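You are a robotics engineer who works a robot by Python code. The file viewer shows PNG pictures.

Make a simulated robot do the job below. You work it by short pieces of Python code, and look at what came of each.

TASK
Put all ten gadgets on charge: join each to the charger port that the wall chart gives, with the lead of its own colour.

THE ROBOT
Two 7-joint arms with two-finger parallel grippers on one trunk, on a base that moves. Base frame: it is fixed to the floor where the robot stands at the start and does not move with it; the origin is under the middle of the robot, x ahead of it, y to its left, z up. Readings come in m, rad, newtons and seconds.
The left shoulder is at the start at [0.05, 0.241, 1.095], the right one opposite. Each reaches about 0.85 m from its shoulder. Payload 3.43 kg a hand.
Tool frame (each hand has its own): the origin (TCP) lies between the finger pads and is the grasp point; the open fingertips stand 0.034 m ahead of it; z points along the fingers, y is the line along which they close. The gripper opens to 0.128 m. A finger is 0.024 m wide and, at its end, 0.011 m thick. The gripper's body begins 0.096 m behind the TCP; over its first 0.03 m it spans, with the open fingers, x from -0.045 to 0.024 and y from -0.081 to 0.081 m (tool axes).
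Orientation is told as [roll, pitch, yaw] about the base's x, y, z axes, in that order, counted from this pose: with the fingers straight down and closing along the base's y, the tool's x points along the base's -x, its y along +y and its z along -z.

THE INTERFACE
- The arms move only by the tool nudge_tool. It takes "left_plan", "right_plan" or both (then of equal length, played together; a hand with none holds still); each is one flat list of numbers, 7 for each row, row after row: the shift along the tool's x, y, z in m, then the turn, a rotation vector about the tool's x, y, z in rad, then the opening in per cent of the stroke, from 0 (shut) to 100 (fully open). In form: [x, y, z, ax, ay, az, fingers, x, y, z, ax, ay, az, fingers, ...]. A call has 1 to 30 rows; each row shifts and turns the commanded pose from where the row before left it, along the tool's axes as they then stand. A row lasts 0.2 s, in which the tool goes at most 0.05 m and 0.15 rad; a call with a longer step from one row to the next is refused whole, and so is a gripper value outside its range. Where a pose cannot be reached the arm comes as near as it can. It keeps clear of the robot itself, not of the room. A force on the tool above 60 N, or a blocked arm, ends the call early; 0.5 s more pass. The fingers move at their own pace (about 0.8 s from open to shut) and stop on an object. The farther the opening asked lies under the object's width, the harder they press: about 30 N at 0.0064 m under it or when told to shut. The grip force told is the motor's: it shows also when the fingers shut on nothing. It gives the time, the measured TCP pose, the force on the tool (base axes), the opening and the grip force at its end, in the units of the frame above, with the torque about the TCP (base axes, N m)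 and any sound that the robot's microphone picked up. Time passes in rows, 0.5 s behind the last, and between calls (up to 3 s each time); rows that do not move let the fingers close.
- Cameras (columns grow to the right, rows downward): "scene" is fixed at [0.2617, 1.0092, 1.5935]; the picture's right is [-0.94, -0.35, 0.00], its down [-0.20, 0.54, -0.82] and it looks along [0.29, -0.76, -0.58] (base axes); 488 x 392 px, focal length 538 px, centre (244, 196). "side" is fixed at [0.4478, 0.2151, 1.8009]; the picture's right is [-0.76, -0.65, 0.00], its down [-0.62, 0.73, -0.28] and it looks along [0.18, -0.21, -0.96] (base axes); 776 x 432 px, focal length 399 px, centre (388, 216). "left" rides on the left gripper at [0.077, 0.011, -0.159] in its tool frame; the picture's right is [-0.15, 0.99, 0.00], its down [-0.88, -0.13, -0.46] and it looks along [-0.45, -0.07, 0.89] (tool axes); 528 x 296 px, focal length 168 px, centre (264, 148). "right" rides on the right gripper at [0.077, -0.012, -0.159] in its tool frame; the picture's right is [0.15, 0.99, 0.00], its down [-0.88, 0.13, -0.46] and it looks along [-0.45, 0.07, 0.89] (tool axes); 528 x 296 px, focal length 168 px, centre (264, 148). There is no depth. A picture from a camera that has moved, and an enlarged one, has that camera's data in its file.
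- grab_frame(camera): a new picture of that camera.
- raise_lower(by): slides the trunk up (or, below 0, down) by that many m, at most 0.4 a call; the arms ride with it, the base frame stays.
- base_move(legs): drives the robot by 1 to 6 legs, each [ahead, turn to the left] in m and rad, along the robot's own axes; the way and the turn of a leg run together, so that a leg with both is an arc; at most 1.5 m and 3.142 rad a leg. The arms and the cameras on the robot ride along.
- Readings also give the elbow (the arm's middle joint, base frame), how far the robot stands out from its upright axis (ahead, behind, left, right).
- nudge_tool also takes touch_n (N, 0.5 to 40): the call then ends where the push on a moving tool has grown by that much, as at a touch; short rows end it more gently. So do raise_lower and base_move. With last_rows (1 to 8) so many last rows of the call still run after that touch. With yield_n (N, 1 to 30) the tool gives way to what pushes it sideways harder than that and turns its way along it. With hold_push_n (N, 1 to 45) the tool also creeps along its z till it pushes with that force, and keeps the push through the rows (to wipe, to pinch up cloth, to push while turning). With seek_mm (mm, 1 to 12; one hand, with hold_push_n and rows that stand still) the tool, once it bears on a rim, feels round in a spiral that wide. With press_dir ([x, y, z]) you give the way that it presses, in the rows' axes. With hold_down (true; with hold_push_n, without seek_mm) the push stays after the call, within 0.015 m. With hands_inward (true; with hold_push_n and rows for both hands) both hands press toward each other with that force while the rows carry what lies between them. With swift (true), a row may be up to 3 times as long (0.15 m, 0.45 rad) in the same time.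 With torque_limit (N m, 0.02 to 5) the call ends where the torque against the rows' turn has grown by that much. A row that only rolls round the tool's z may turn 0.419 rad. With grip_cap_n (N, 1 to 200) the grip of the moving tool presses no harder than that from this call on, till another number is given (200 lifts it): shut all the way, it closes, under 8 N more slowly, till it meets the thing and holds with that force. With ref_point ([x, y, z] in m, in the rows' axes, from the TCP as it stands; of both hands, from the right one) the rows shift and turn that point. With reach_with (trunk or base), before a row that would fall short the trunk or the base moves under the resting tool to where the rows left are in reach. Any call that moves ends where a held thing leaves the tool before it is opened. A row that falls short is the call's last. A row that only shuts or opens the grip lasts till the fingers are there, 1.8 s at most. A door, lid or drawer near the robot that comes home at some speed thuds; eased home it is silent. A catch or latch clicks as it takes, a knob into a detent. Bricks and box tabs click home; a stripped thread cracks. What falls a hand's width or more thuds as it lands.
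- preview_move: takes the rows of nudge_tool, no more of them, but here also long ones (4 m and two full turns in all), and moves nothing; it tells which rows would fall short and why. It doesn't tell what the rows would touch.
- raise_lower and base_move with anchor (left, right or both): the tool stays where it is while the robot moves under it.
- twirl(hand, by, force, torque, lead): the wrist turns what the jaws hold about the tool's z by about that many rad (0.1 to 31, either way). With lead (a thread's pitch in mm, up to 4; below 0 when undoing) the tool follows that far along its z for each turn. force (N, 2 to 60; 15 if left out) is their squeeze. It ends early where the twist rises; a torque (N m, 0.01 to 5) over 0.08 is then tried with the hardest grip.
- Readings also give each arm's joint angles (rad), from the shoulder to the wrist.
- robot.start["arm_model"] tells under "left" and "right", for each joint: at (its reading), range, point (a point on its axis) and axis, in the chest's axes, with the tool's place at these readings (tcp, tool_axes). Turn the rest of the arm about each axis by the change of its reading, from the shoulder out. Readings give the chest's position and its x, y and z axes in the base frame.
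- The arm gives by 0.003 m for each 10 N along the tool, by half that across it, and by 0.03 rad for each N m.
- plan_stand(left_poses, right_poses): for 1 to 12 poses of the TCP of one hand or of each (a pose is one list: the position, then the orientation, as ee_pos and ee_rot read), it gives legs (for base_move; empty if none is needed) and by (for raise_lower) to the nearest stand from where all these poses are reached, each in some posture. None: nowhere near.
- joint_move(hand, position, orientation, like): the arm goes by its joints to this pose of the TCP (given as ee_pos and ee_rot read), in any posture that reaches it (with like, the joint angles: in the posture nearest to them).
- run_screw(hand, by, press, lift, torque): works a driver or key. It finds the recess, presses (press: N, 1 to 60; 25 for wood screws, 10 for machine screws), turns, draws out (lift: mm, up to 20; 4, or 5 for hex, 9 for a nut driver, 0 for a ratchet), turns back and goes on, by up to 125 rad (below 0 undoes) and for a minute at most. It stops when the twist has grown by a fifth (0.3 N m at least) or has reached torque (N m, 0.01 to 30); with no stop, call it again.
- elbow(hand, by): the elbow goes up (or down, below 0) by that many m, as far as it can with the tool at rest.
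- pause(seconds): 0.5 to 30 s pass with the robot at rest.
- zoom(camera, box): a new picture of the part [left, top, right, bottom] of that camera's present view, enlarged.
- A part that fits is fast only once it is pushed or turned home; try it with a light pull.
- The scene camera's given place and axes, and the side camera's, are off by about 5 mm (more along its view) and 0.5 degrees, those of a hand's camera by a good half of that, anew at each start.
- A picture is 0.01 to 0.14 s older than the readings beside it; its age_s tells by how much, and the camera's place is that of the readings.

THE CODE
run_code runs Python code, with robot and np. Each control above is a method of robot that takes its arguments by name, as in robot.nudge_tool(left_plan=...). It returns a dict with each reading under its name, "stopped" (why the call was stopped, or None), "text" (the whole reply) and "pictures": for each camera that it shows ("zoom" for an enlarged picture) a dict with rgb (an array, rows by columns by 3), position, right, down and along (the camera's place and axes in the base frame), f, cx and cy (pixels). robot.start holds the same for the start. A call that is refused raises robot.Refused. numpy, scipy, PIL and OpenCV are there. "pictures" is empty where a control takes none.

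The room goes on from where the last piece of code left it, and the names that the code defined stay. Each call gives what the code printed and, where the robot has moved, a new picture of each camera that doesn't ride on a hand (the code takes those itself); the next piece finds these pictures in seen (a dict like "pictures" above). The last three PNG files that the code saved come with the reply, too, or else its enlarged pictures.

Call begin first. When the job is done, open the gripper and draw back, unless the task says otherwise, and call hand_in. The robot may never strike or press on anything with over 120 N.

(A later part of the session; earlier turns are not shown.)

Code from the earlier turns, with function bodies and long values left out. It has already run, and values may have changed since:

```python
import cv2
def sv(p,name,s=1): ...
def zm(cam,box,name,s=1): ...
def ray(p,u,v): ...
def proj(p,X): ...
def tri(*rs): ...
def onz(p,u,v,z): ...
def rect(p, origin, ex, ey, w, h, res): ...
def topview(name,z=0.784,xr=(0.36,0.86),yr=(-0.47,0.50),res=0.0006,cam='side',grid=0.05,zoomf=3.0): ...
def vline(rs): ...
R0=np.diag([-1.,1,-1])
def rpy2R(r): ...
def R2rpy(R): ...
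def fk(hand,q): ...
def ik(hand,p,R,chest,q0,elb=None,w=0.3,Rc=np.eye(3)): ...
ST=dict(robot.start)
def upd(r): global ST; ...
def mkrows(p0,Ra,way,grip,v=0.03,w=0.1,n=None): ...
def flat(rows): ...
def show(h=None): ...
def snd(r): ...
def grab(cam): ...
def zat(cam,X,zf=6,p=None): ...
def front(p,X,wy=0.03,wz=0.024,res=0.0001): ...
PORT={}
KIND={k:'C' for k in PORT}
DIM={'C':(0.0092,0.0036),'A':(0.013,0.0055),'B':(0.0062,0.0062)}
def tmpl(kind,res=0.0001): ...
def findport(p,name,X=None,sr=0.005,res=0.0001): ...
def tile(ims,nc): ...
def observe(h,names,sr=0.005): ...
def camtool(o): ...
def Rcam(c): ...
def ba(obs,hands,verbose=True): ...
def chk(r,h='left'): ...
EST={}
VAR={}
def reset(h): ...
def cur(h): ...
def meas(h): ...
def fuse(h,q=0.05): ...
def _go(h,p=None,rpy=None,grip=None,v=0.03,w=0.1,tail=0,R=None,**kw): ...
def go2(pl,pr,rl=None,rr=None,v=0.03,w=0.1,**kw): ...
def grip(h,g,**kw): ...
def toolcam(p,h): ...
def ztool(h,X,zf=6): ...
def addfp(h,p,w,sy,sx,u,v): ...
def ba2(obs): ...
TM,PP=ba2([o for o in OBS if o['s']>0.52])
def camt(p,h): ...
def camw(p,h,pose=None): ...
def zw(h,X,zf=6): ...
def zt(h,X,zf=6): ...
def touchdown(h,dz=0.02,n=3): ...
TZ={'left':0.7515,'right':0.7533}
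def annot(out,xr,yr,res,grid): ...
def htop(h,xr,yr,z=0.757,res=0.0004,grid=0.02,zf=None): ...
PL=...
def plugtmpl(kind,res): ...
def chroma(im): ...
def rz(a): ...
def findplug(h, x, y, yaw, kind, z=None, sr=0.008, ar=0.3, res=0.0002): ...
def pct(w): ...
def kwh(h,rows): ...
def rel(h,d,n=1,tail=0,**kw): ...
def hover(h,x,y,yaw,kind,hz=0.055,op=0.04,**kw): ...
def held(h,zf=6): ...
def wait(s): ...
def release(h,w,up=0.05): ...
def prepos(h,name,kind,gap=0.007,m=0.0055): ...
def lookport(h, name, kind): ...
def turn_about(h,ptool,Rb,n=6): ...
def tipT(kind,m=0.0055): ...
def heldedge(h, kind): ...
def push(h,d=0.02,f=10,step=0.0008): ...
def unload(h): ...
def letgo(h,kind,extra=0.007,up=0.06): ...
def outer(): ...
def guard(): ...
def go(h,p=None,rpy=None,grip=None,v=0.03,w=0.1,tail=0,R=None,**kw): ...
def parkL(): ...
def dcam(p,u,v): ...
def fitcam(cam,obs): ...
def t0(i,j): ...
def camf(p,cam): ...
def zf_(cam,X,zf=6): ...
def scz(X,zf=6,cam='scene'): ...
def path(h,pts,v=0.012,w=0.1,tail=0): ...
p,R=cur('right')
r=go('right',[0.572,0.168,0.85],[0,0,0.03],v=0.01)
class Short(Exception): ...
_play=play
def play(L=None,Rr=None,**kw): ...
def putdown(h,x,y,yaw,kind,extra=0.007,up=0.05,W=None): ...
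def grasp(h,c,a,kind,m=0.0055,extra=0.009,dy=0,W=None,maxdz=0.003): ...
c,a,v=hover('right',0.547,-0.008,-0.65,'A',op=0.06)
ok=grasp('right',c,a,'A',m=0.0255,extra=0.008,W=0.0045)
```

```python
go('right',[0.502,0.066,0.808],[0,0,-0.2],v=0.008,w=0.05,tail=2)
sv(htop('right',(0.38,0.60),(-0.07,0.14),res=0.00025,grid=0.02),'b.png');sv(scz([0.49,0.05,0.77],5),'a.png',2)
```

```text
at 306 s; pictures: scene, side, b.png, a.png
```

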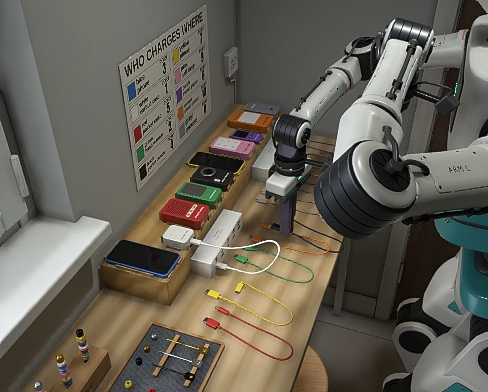

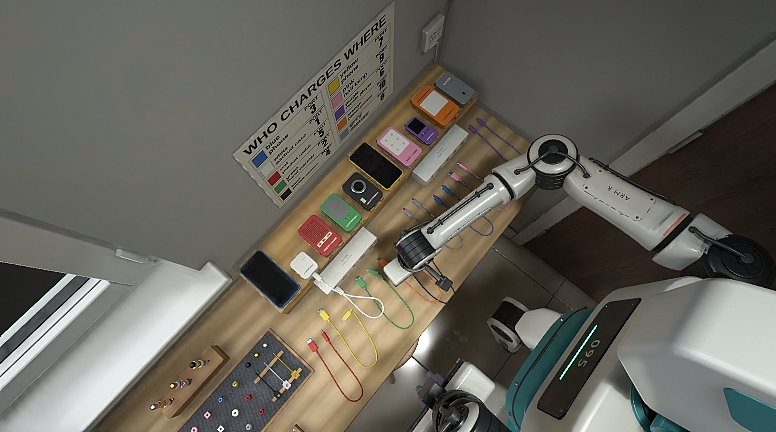

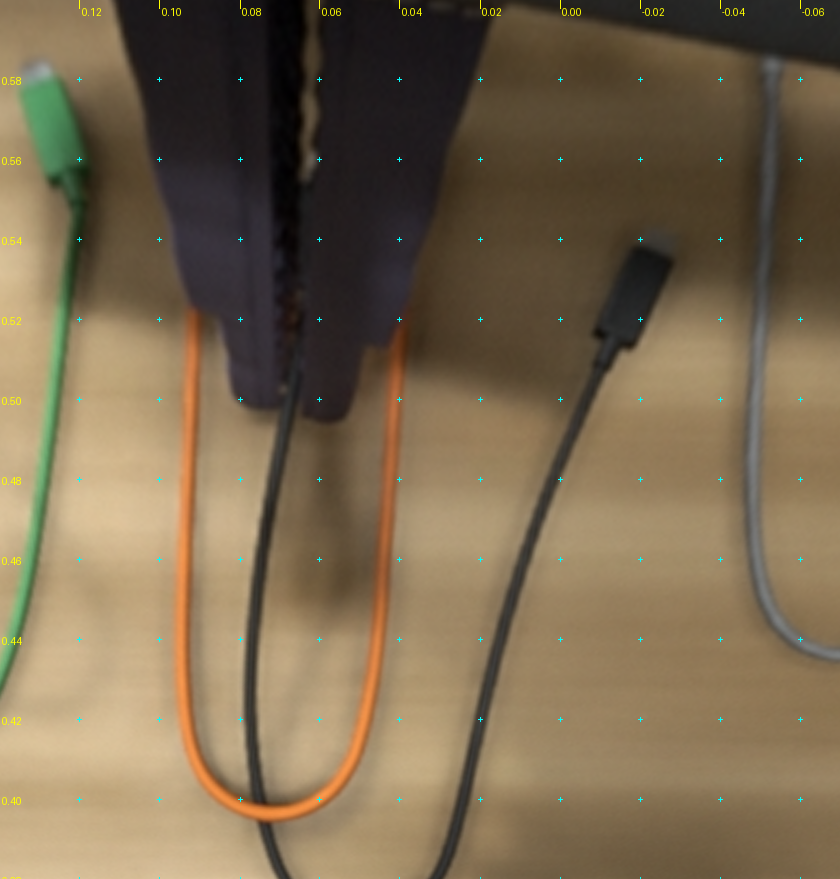

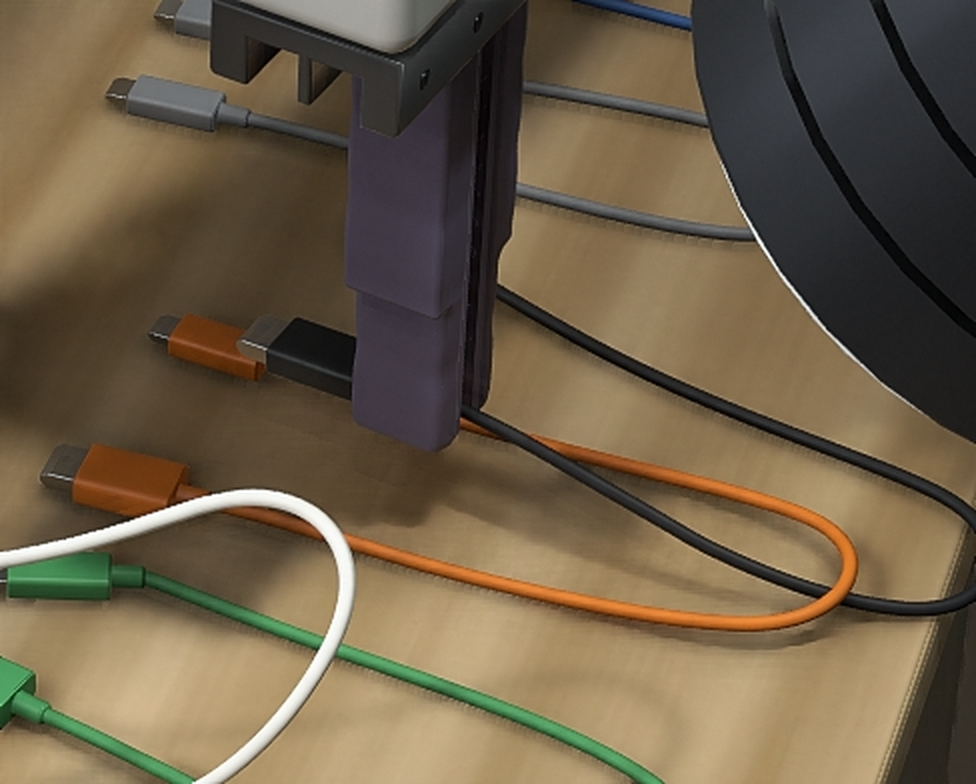

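```python
putdown('right',0.502,0.066,-0.2,'A',extra=0.008,W=0.0045,up=0.06)
c,a,v=hover('right',0.564,0.094,0,'A',op=0.05);sv(v,'a.png',1.5)
sv(htop('right',(0.46,0.62),(-0.04,0.20),res=0.00025,grid=0.01),'b.png');show('right')
```

```text
putdown dz -0.002 True
plug [0.5762 0.0916] -0.0 1.27
right p [0.5628 0.0945 0.8393] r [-0.002  0.005  0.002] F [0.4, 0.0, -0.6] T [0.0, -0.01, 0.0] w 0.05 gf 0.1 elb [ 0.4124 -0.1606  1.1208] q [ 1.36 -0.02 -1.62  1.06  1.41 -1.44  1.09]
at 315 s; pictures: scene, side, a.png, b.png
```

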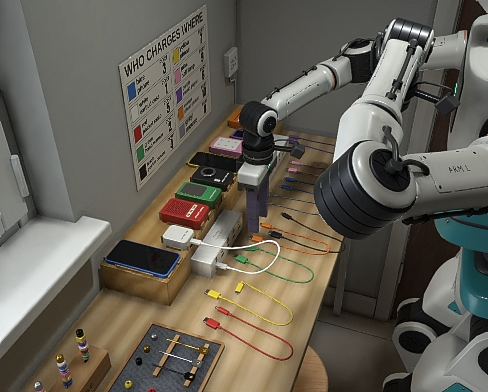

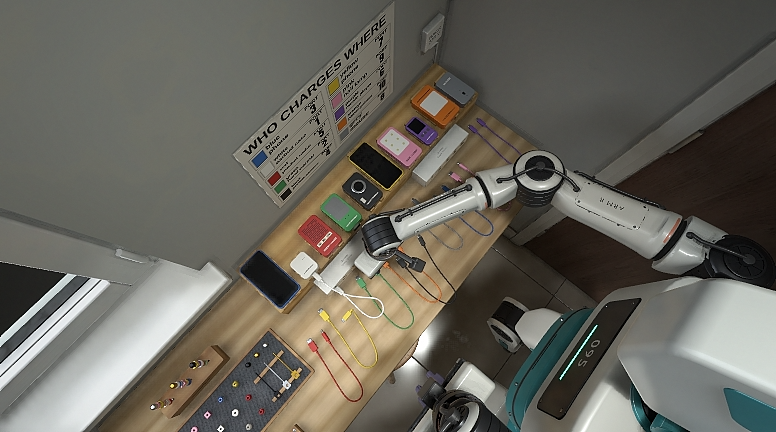

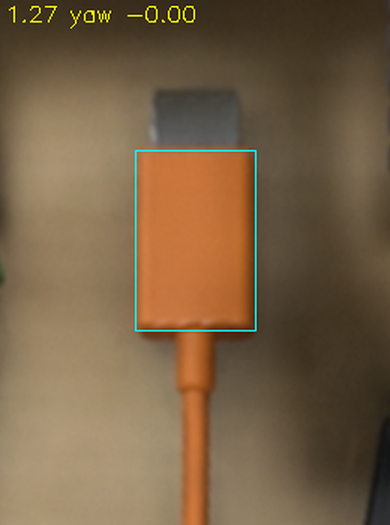

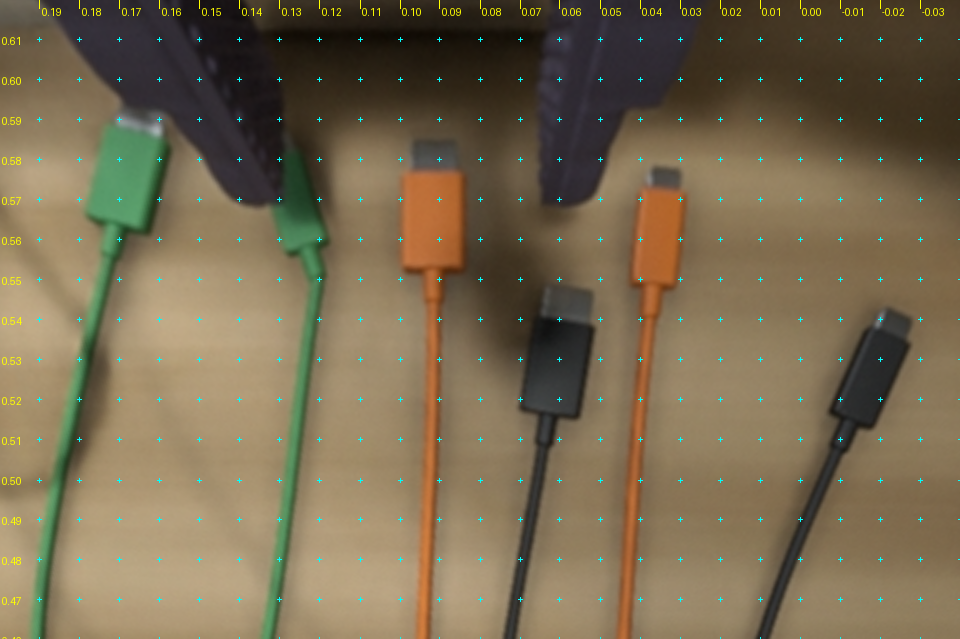

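```python
def bestelb(p,rpy,cz=1.19):
    ch=np.array([0.0597,0.0545,cz]);out=[]
    for e,q0 in(((0.3,0.0,0.7),[0.7,0.4,-0.4,1.5,0.8,-1.8,0.4]),((0.3,0.0,1.7),[2.2,0.4,-2.4,1.5,2.3,-1.2,0.6])):
        q,err,el=ik('right',p,rpy2R(rpy),ch,np.array(q0),e);out.append((np.round(el,3),round(err,4)))
    return out
for cz in(1.19,1.228):
  for p,r in [((0.66,-0.31,1.10),0),((0.62,-0.31,1.064),0),((0.585,-0.31,1.05),0),((0.585,-0.31,0.95),0),((0.635,-0.31,1.116),-0.45),((0.60,-0.31,1.085),-0.45),((0.56,-0.31,1.07),-0.45),((0.56,-0.31,1.07),-0.8),((0.65,-0.37,1.10),0),((0.60,-0.372,0.785),0),((0.652,-0.392,0.862),0),((0.56,-0.37,0.785),0)]:
    print(cz,p,r,bestelb(p,[0,r,0],cz))
```

```text
1.19 (0.66, -0.31, 1.1) 0 [(array([ 0.38 , -0.334,  1.228]), np.float64(0.0)), (array([ 0.359, -0.309,  1.328]), np.float64(0.0))]
1.19 (0.62, -0.31, 1.064) 0 [(array([ 0.35 , -0.384,  1.191]), np.float64(0.0)), (array([ 0.325, -0.354,  1.339]), np.float64(0.0))]
1.19 (0.585, -0.31, 1.05) 0 [(array([ 0.324, -0.411,  1.176]), np.float64(0.0)), (array([ 0.298, -0.382,  1.341]), np.float64(0.0))]
1.19 (0.585, -0.31, 0.95) 0 [(array([ 0.315, -0.393,  1.082]), np.float64(0.0)), (array([ 0.318, -0.389,  1.3  ]), np.float64(0.0))]
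1.19 (0.635, -0.31, 1.116) -0.45 [(array([ 0.333, -0.391,  1.119]), np.float64(0.0)), (array([ 0.25 , -0.41 ,  1.354]), np.float64(0.0))]
1.19 (0.6, -0.31, 1.085) -0.45 [(array([ 0.303, -0.408,  1.09 ]), np.float64(0.0)), (array([ 0.227, -0.437,  1.332]), np.float64(0.0))]
1.19 (0.56, -0.31, 1.07) -0.45 [(array([ 0.271, -0.427,  1.077]), np.float64(0.0)), (array([ 0.198, -0.461,  1.305]), np.float64(0.0))]
1.19 (0.56, -0.31, 1.07) -0.8 [(array([ 0.263, -0.333,  0.963]), np.float64(0.0)), (array([ 0.151, -0.492,  1.23 ]), np.float64(0.0))]
1.19 (0.65, -0.37, 1.1) 0 [(array([ 0.369, -0.352,  1.229]), np.float64(0.0)), (array([ 0.352, -0.333,  1.318]), np.float64(0.0))]
1.19 (0.6, -0.372, 0.785) 0 [(array([ 0.347, -0.213,  0.991]), np.float64(0.0)), (array([ 0.357, -0.374,  1.198]), np.float64(0.0))]
1.19 (0.652, -0.392, 0.862) 0 [(array([ 0.386, -0.255,  1.066]), np.float64(0.0)), (array([ 0.376, -0.346,  1.207]), np.float64(0.0))]
1.19 (0.56, -0.37, 0.785) 0 [(array([ 0.324, -0.192,  0.965]), np.float64(0.0)), (array([ 0.33 , -0.404,  1.212]), np.float64(0.0))]
1.228 (0.66, -0.31, 1.1) 0 [(array([ 0.38, -0.34,  1.23]), np.float64(0.0)), (array([ 0.36 , -0.319,  1.356]), np.float64(0.0))]
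1.228 (0.62, -0.31, 1.064) 0 [(array([ 0.348, -0.382,  1.193]), np.float64(0.0)), (array([ 0.33 , -0.359,  1.363]), np.float64(0.0))]
1.228 (0.585, -0.31, 1.05) 0 [(array([ 0.322, -0.408,  1.178]), np.float64(0.0)), (array([ 0.305, -0.387,  1.364]), np.float64(0.0))]
1.228 (0.585, -0.31, 0.95) 0 [(array([ 0.31 , -0.376,  1.084]), np.float64(0.0)), (array([ 0.328, -0.388,  1.321]), np.float64(0.0))]
1.228 (0.635, -0.31, 1.116) -0.45 [(array([ 0.328, -0.378,  1.118]), np.float64(0.0)), (array([ 0.256, -0.417,  1.377]), np.float64(0.0))]
1.228 (0.6, -0.31, 1.085) -0.45 [(array([ 0.297, -0.392,  1.089]), np.float64(0.0)), (array([ 0.233, -0.442,  1.354]), np.float64(0.0))]
1.228 (0.56, -0.31, 1.07) -0.45 [(array([ 0.263, -0.41 ,  1.076]), np.float64(0.0)), (array([ 0.204, -0.465,  1.328]), np.float64(0.0))]
1.228 (0.56, -0.31, 1.07) -0.8 [(array([ 0.264, -0.254,  0.967]), np.float64(0.0)), (array([ 0.153, -0.493,  1.258]), np.float64(0.0))]
1.228 (0.65, -0.37, 1.1) 0 [(array([ 0.368, -0.359,  1.231]), np.float64(0.0)), (array([ 0.351, -0.343,  1.346]), np.float64(0.0))]
1.228 (0.6, -0.372, 0.785) 0 [(array([ 0.341, -0.22 ,  1.023]), np.float64(0.0)), (array([ 0.365, -0.362,  1.209]), np.float64(0.0))]
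1.228 (0.652, -0.392, 0.862) 0 [(array([ 0.382, -0.261,  1.097]), np.float64(0.0)), (array([ 0.382, -0.336,  1.217]), np.float64(0.0))]
1.228 (0.56, -0.37, 0.785) 0 [(array([ 0.316, -0.196,  0.996]), np.float64(0.0)), (array([ 0.342, -0.393,  1.227]), np.float64(0.0))]
at 315 s; pictures: none, as the robot has not moved
```

```python
if grasp('right',c,a,'A',extra=0.007):
    XS=heldedge('right','A');print('shoulder',XS)
    path('right',[([0.56,0.092,0.83],[0,0,0]),([0.585,0.075,0.90],[0,0,0])],v=0.012)
    V=[scz([0.5,0.05,0.82],3)]
    path('right',[([0.62,0.055,1.0],[0,-0.15,0])],v=0.012)
    V.append(scz([0.5,0.05,0.82],3))
    path('right',[([0.63,0.05,1.08],[0,-0.25,0]),([0.63,0.05,1.15],[0,-0.25,0])],v=0.012);wait(1)
    V.append(scz([0.5,0.05,0.82],3));sv(tile(V,3),'a.png',1.1);show('right')
```

```text
grasp: touch dz -0.0008 width 0.0149 force 30.0 [0.1, -0.9, -0.3]
shoulder -0.0169
right p [0.6296 0.0517 1.1496] r [ 0.005 -0.249  0.001] F [-1.0, 0.1, -0.7] T [0.0, -0.02, -0.05] w 0.0149 gf 30.5 elb [ 0.4044 -0.1809  1.2805] q [ 1.88  0.04 -1.4   1.    1.54 -1.74  0.96]
at 331 s; pictures: scene, side, a.png
```

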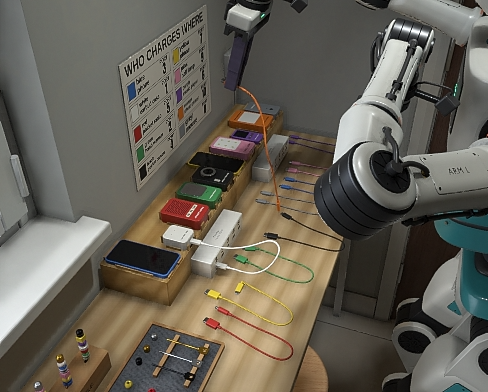

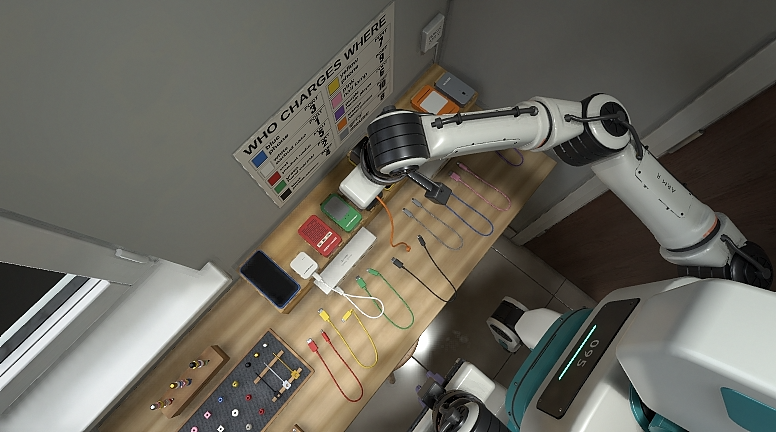

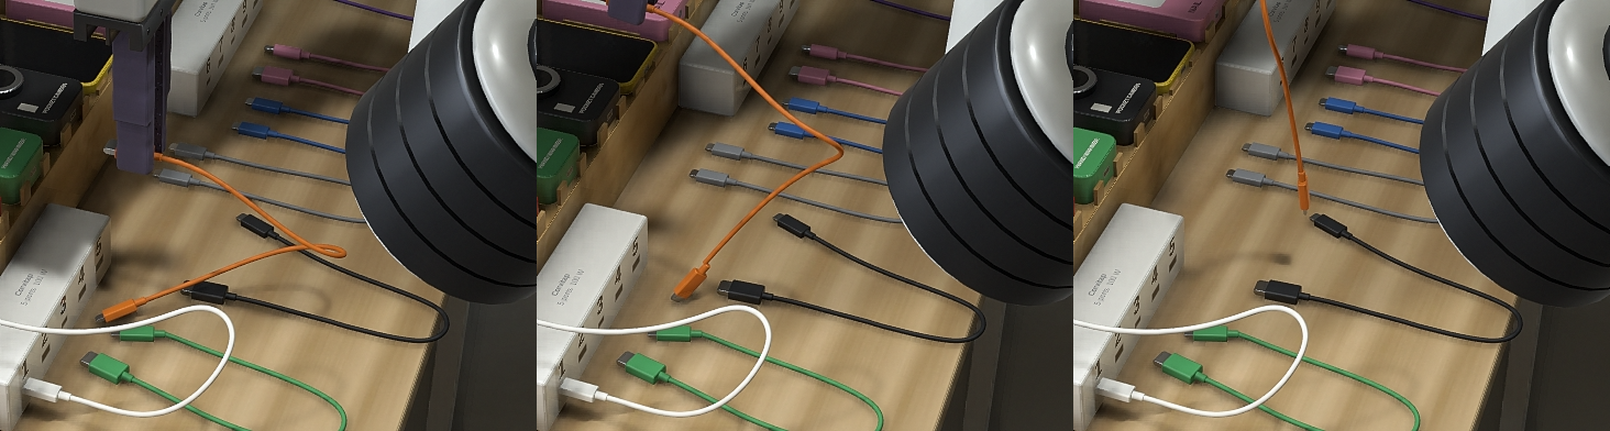

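```python
def hangtip(col,near,h='right'):
    ps=zf_('scene',near,4);pd=zf_('side',near,5);return ps,pd
go('right',[0.65,-0.10,1.145],[0,-0.1,0],v=0.015)
go('right',[0.668,-0.305,1.13],[0,0,0],v=0.012);wait(2);show('right');print(outer())
ps,pd=hangtip('orange',[0.59,-0.32,0.80]);sv(ps,'a.png',2);sv(pd,'b.png',1.5)
pr=zw('right',[0.59,-0.32,0.80],4);sv(pr,'c.png',2)
```

```text
right p [ 0.6681 -0.3048  1.1299] r [ 0.    -0.004 -0.005] F [-0.6, -0.4, -0.1] T [0.02, 0.0, -0.01] w 0.0149 gf 29.3 elb [ 0.3837 -0.3092  1.2614] q [ 1.85  0.46 -1.44  0.54  1.48 -1.92  0.08]
-0.3651
at 347 s; pictures: scene, side, a.png, b.png, c.png
```

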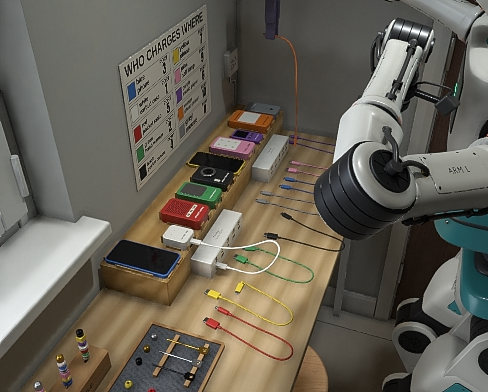

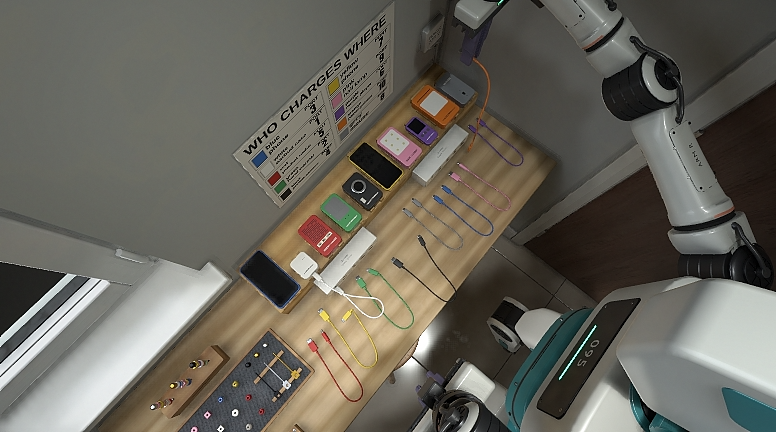

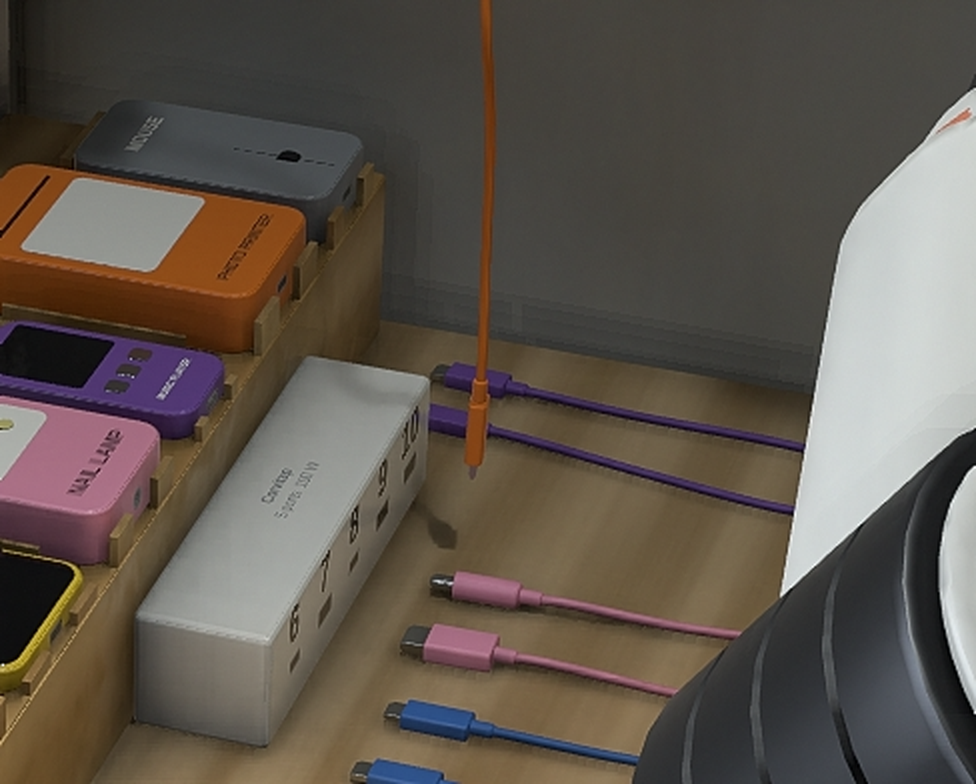

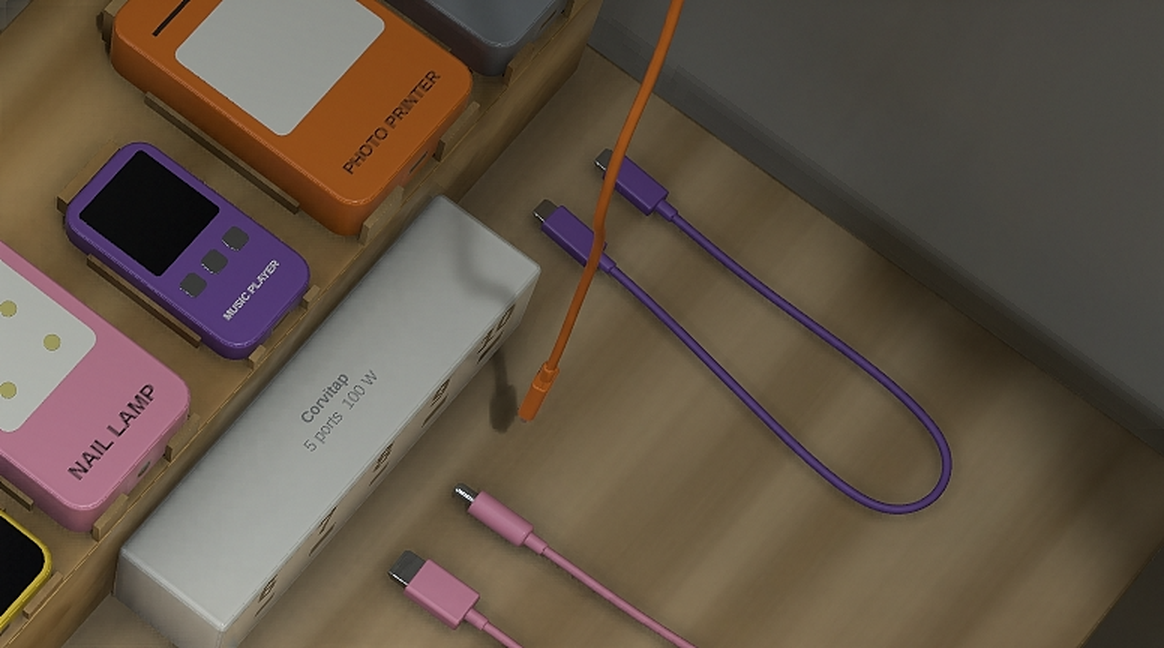

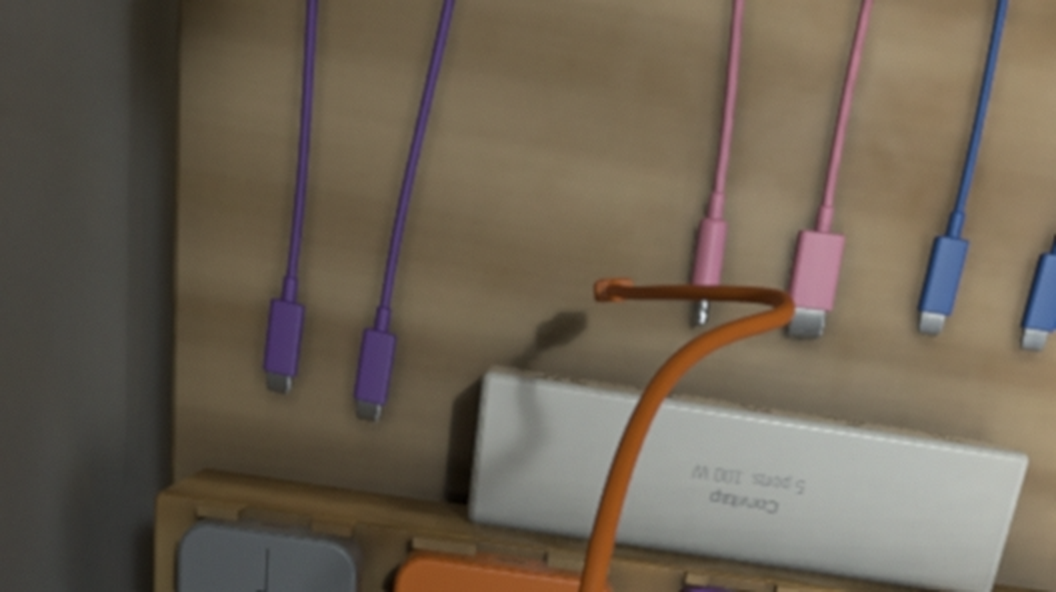

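```python
tip,e=tri(ray(ps,473/2,478/2),ray(pd,523/1.5,421/1.5),ray(pr,600/2,291/2));P=cur('right')[0];off=tip-P;print(tip,e,off)
T=np.array([0.59,-0.325,0.752])-off
go('right',T+[0.003,0,0.018],[0,0,0],v=0.008);wait(1)
path('right',[(T+[-0.003,0,0.0],[0,0,0]),(T+[-0.04,0.008,-0.034],[0,0,0])],v=0.012);print(ST['right_elbow'],outer())
V=[scz([0.55,-0.32,0.79],4.5)]
go('right',[0.628,-0.305,0.98],[0,0,0],v=0.012);print(ST['right_elbow'],outer())
V.append(scz([0.55,-0.32,0.79],4.5))
go('right',[0.605,-0.30,0.89],[0,0,0],v=0.012);print(ST['right_elbow'],outer())
V.append(scz([0.55,-0.32,0.79],4.5));sv(tile(V,3),'a.png',1.1)
sv(htop('right',(0.44,0.64),(-0.44,-0.20),res=0.0003),'b.png')
```

```text
[ 0.5863 -0.2928  0.7763] [0.0029408412607671193, 0.005315370589006954, 0.0036092577629685584] [-0.0818  0.012  -0.3537]
[0.3478, -0.3821, 1.2242] -0.4391
[0.3502, -0.3748, 1.1307] -0.4411
[0.3251, -0.3633, 1.0414] -0.4271
at 364 s; pictures: scene, side, a.png, b.png
```

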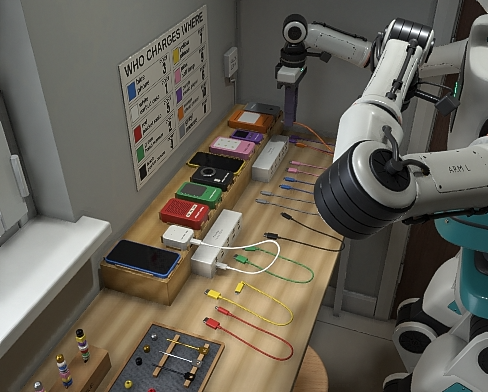

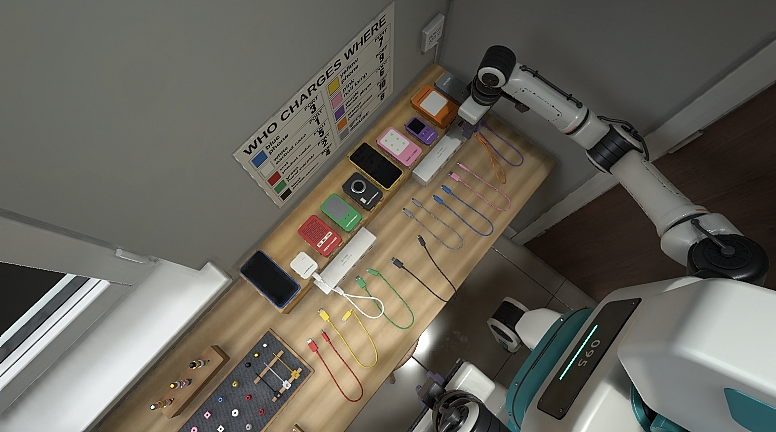

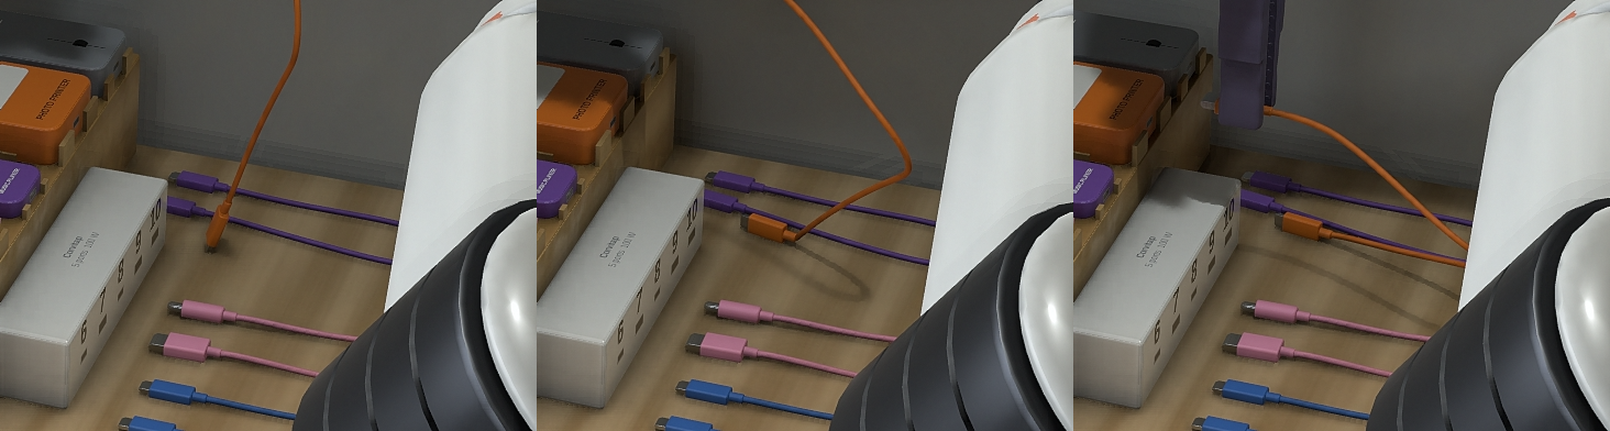

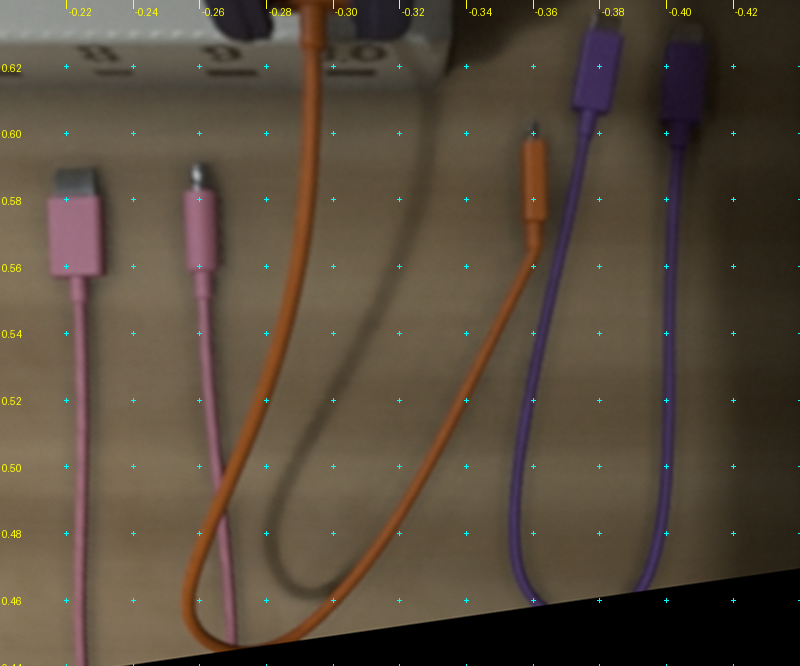

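```python
m=-XS-0.012
go('right',[0.575,-0.303,0.845],[0,0,0],v=0.012)
go('right',prepos('right','P10','A',0.012,m),[0,0,0],v=0.008,tail=2);print(ST['right_elbow'],outer())
sv(htop('right',(0.44,0.64),(-0.44,-0.20),res=0.0003),'b.png');sv(scz([0.57,-0.34,0.77],6),'a.png',2);sv(scz([0.53,-0.33,0.76],5,'side'),'c.png',1.5)
```

```text
[0.2846, -0.3212, 0.9674] -0.3801
at 370 s; pictures: scene, side, b.png, a.png, c.png
```

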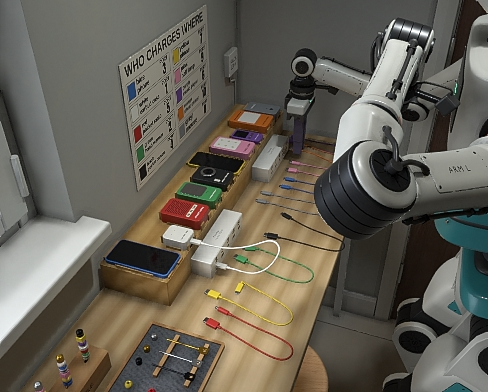

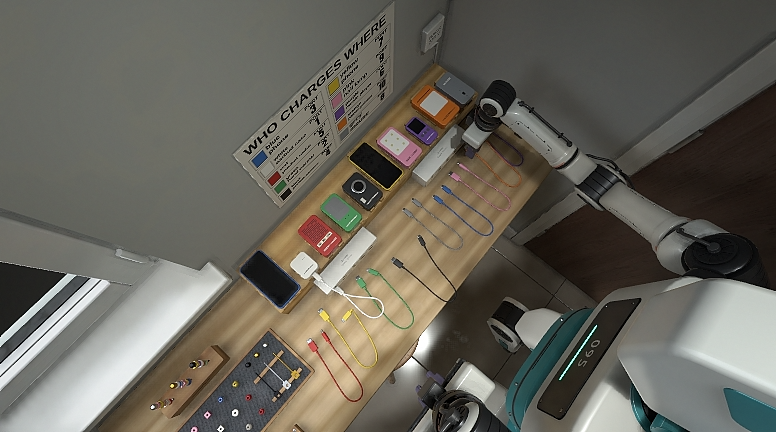

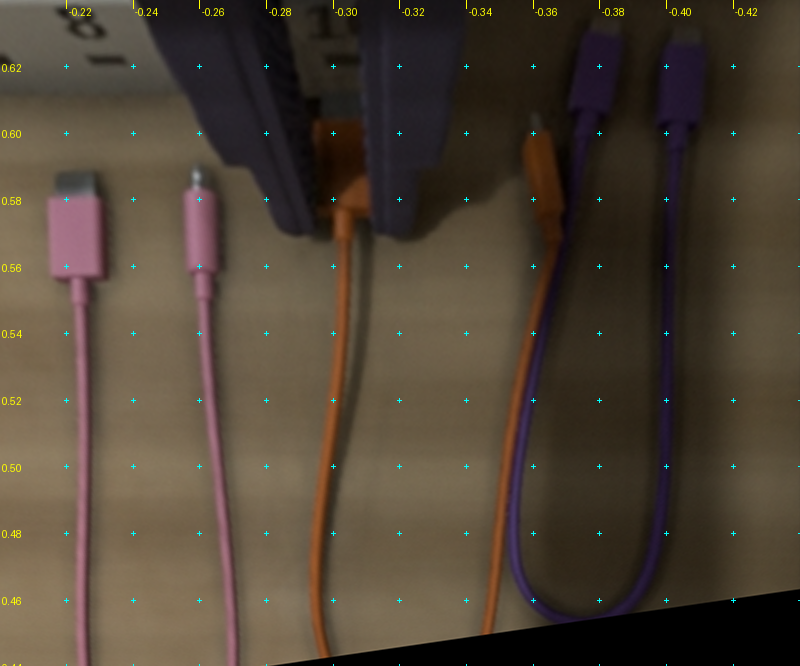

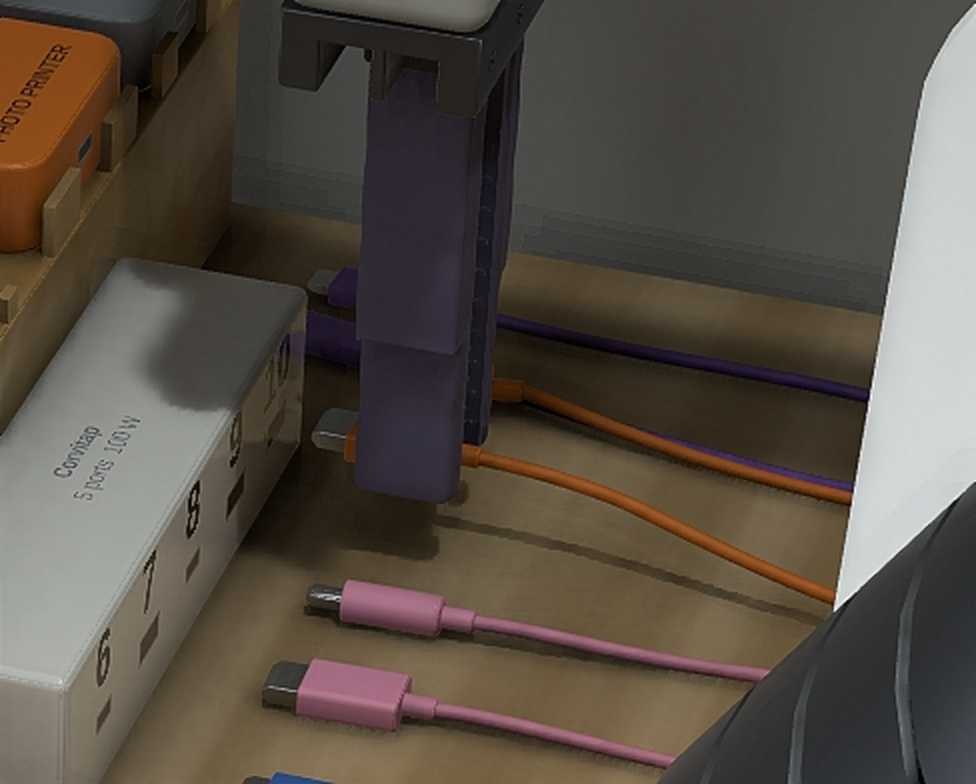

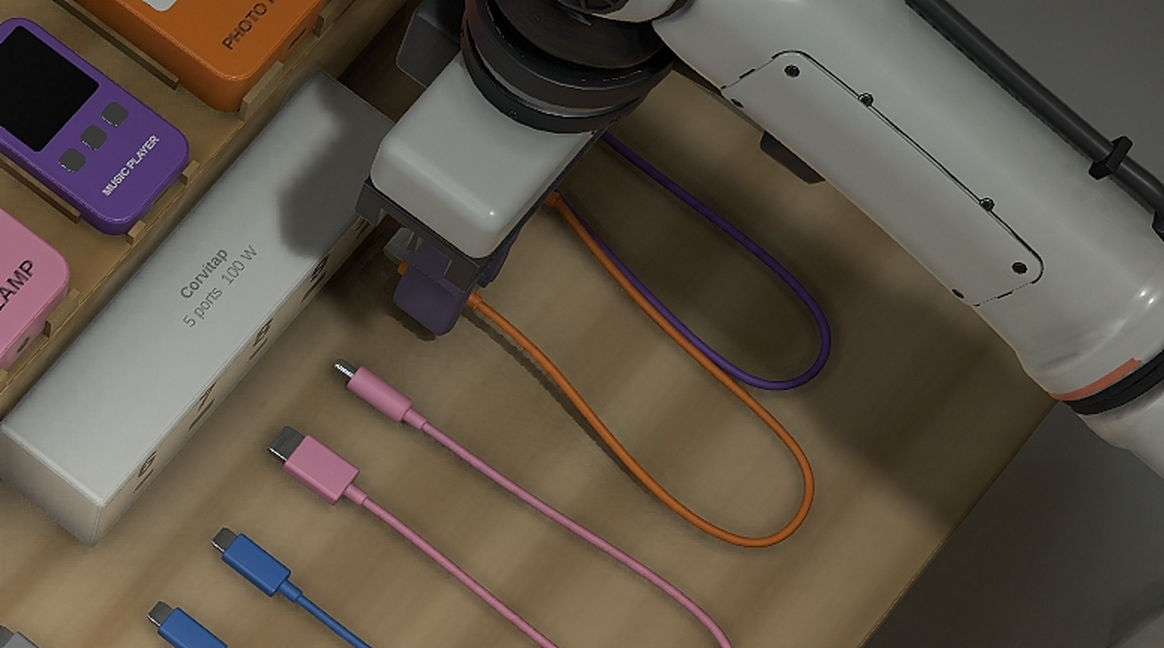

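```python
for n in ['P6','P7','P8','P9','P10']: PORT[n]=np.array([0.6149,PP[n][1],0.7703])
for n in ['yellow','pink','purple','orange','grey']: PORT[n]=np.array([0.6688,PP[n][1],PP[n][2]-0.0008])
def lookport(h,name,kind,m=0.0055):
    p=zw(h,PORT[name]-[0.004,0,0],6);P,R=cur(h);tip=P+R@tipT(kind,m)
    q=dict(p);q['rgb']=(255*(p['rgb']/255.)**0.7).astype(np.uint8)
    Y,s,v=findport(p,name,sr=0.004);v=(255*(v/255.)**0.7).astype(np.uint8)
    im=cv2.resize(q['rgb'],None,fx=2,fy=2,interpolation=cv2.INTER_CUBIC)
    g=PL[kind];th={'C':0.0026,'A':0.0045,'B':0.0055}[kind]
    for sy in(-1,1):
        u,w=proj(p,tip+[0,sy*g['sw']/2,th/2])*2;cv2.circle(im,(int(u),int(w)),3,(255,0,0),1)
    im=np.rot90(im,2)[96:496,328:728].copy()
    v2=np.zeros((400,v.shape[1],3),np.uint8);v2[:v.shape[0]]=v
    print('port seen',Y,'d',Y-PORT[name],'s %.2f'%s,'tip',tip)
    return Y,s,np.hstack([im,v2])
def gam(im,g=0.7): return (255*(im/255.)**g).astype(np.uint8)
go('right',prepos('right','P10','A',0.007,m),[0,0,0],v=0.004,tail=2);show('right')
Y,s,im=lookport('right','P10','A',m);sv(im,'a.png',1.5);sv(gam(held('right')),'b.png',1.5)
```

```text
right p [ 0.5822 -0.305   0.8015] r [ 0.002 -0.004  0.001] F [-0.4, -0.2, -0.6] T [0.01, 0.0, -0.01] w 0.0149 gf 30.4 elb [ 0.29   -0.319   0.9686] q [ 0.63  0.46 -0.23  1.3   0.53 -1.85  0.08]
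port seen [ 0.6149 -0.3024  0.769 ] d [ 0.      0.002  -0.0013] s 0.34 tip [ 0.6079 -0.3045  0.7706]
at 371 s; pictures: scene, side, a.png, b.png
```

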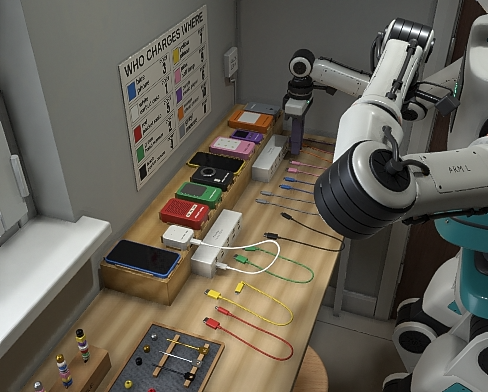

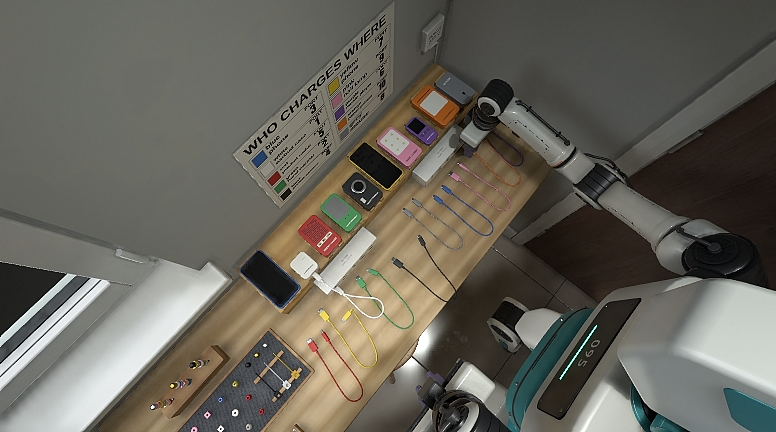

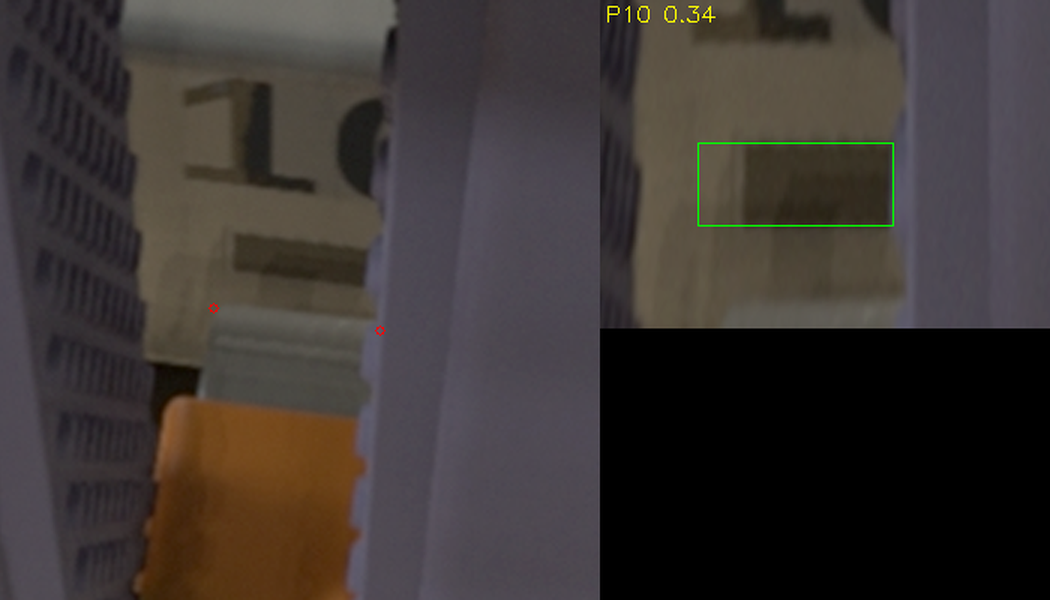

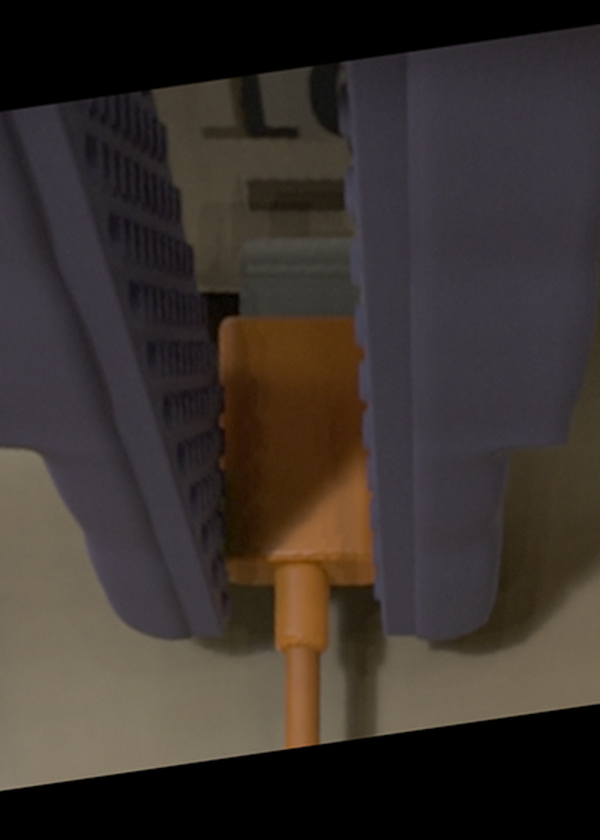

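```python
def findhalf(p,name,h,sr=0.003,res=0.0001):
    X=PORT[name];wy,wz=0.03,0.022
    im=front(p,X,wy,wz,res);g=np.log(im.astype(np.float32).min(2)+15)
    kind=KIND[name];w,hh=DIM[kind];n=int(w/res/2)+9;mm=int(hh/res/2)+9
    yy,xx=np.mgrid[-mm:mm+1,-n:n+1]*res;sg=1 if h=='left' else -1
    d=np.hypot(xx,yy)-w/2 if kind=='B' else np.maximum(abs(xx)-w/2,abs(yy)-hh/2)
    vis=sg*xx>(0.0 if kind=='B' else 0.001)
    inn=((d<-0.0001)&(d>-0.0008)&vis);out=((d>0.0001)&(d<0.0006)&vis)
    side=(abs(xx)-w/2>abs(yy)-hh/2) if kind!='B' else abs(xx)>abs(yy)
    T=sum((out&s)/(out&s).sum()-(inn&s)/(inn&s).sum() for s in(side,~side))/2
    s=cv2.GaussianBlur(cv2.filter2D(g,-1,T.astype(np.float32)),(0,0),1.0)
    cy,cx=int(wz/2/res),int(wy/2/res);k=int(sr/res);kz=int(0.0045/res)
    sub=s[cy-kz:cy+kz+1,cx-k:cx+k+1];j,i=np.unravel_index(sub.argmax(),sub.shape);j+=cy-kz;i+=cx-k
    Y=np.array([X[0],X[1]+wy/2-i*res,X[2]+wz/2-j*res]);v=gam(im)
    cv2.rectangle(v,(int(i-w/2/res),int(j-hh/2/res)),(int(i+w/2/res),int(j+hh/2/res)),(0,255,0),1);cv2.putText(v,'%s %.2f'%(name,s[j,i]),(3,14),0,0.5,(255,255,0),1)
    return Y,float(s[j,i]),v
def align(h,name,kind,m,n=2):
    V=[]
    for i in range(n):
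        p=zw(h,PORT[name]-[0.004,0,0],6);P,R=cur(h);tip=P+R@tipT(kind,m);Y,s,v=findhalf(p,name,h);V.append(v)
        dy=Y[1]-tip[1];print('align dy %.4f dz %.4f s %.2f'%(dy,Y[2]-tip[2],s))
        if abs(dy)<0.0004 or s<0.1 or i==n-1:break
        rel(h,[0,dy,0],1,tail=2)
    return np.hstack(V)
def push(h,d=0.02,f=10,step=0.0008):
    p0=cur(h)[0];r=rel(h,[d,0,0],int(round(d/step)),touch_n=f)
    heard=[l for l in r['text'].split('\n') if l.startswith('heard')]
    print('push: went',np.array(ST[h+'_ee_pos'])-p0,'F',ST[h+'_force'],heard,(r['stopped'] or 'no stop')[:22]);return 'snap' in ' '.join(heard)
A=align('right','P10','A',m);sv(A,'a.png',1.5)
ok=push('right',0.022,16);show('right');print(heldedge('right','A'))
sv(gam(held('right')),'b.png',1.5)
```

```text
align dy -0.0009 dz -0.0016 s 0.41
align dy 0.0003 dz -0.0016 s 0.40
  est off right [-0.0069  0.0008  0.0002] [0.0008 0.0257 0.0004]
   heard: snap
push: went [0.0151 0.0008 0.0002] F [-13.3, 0.3, 3.0] ['heard: snap'] no stop
right p [ 0.5977 -0.3048  0.8011] r [0.    0.024 0.   ] F [-13.3, 0.3, 3.0] T [0.03, 0.32, 0.0] w 0.0149 gf 29.8 elb [ 0.309  -0.3119  0.9831] q [ 0.71  0.43 -0.26  1.17  0.51 -1.83  0.05]
-0.020999999999999998
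at 377 s; pictures: scene, side, a.png, b.png
```

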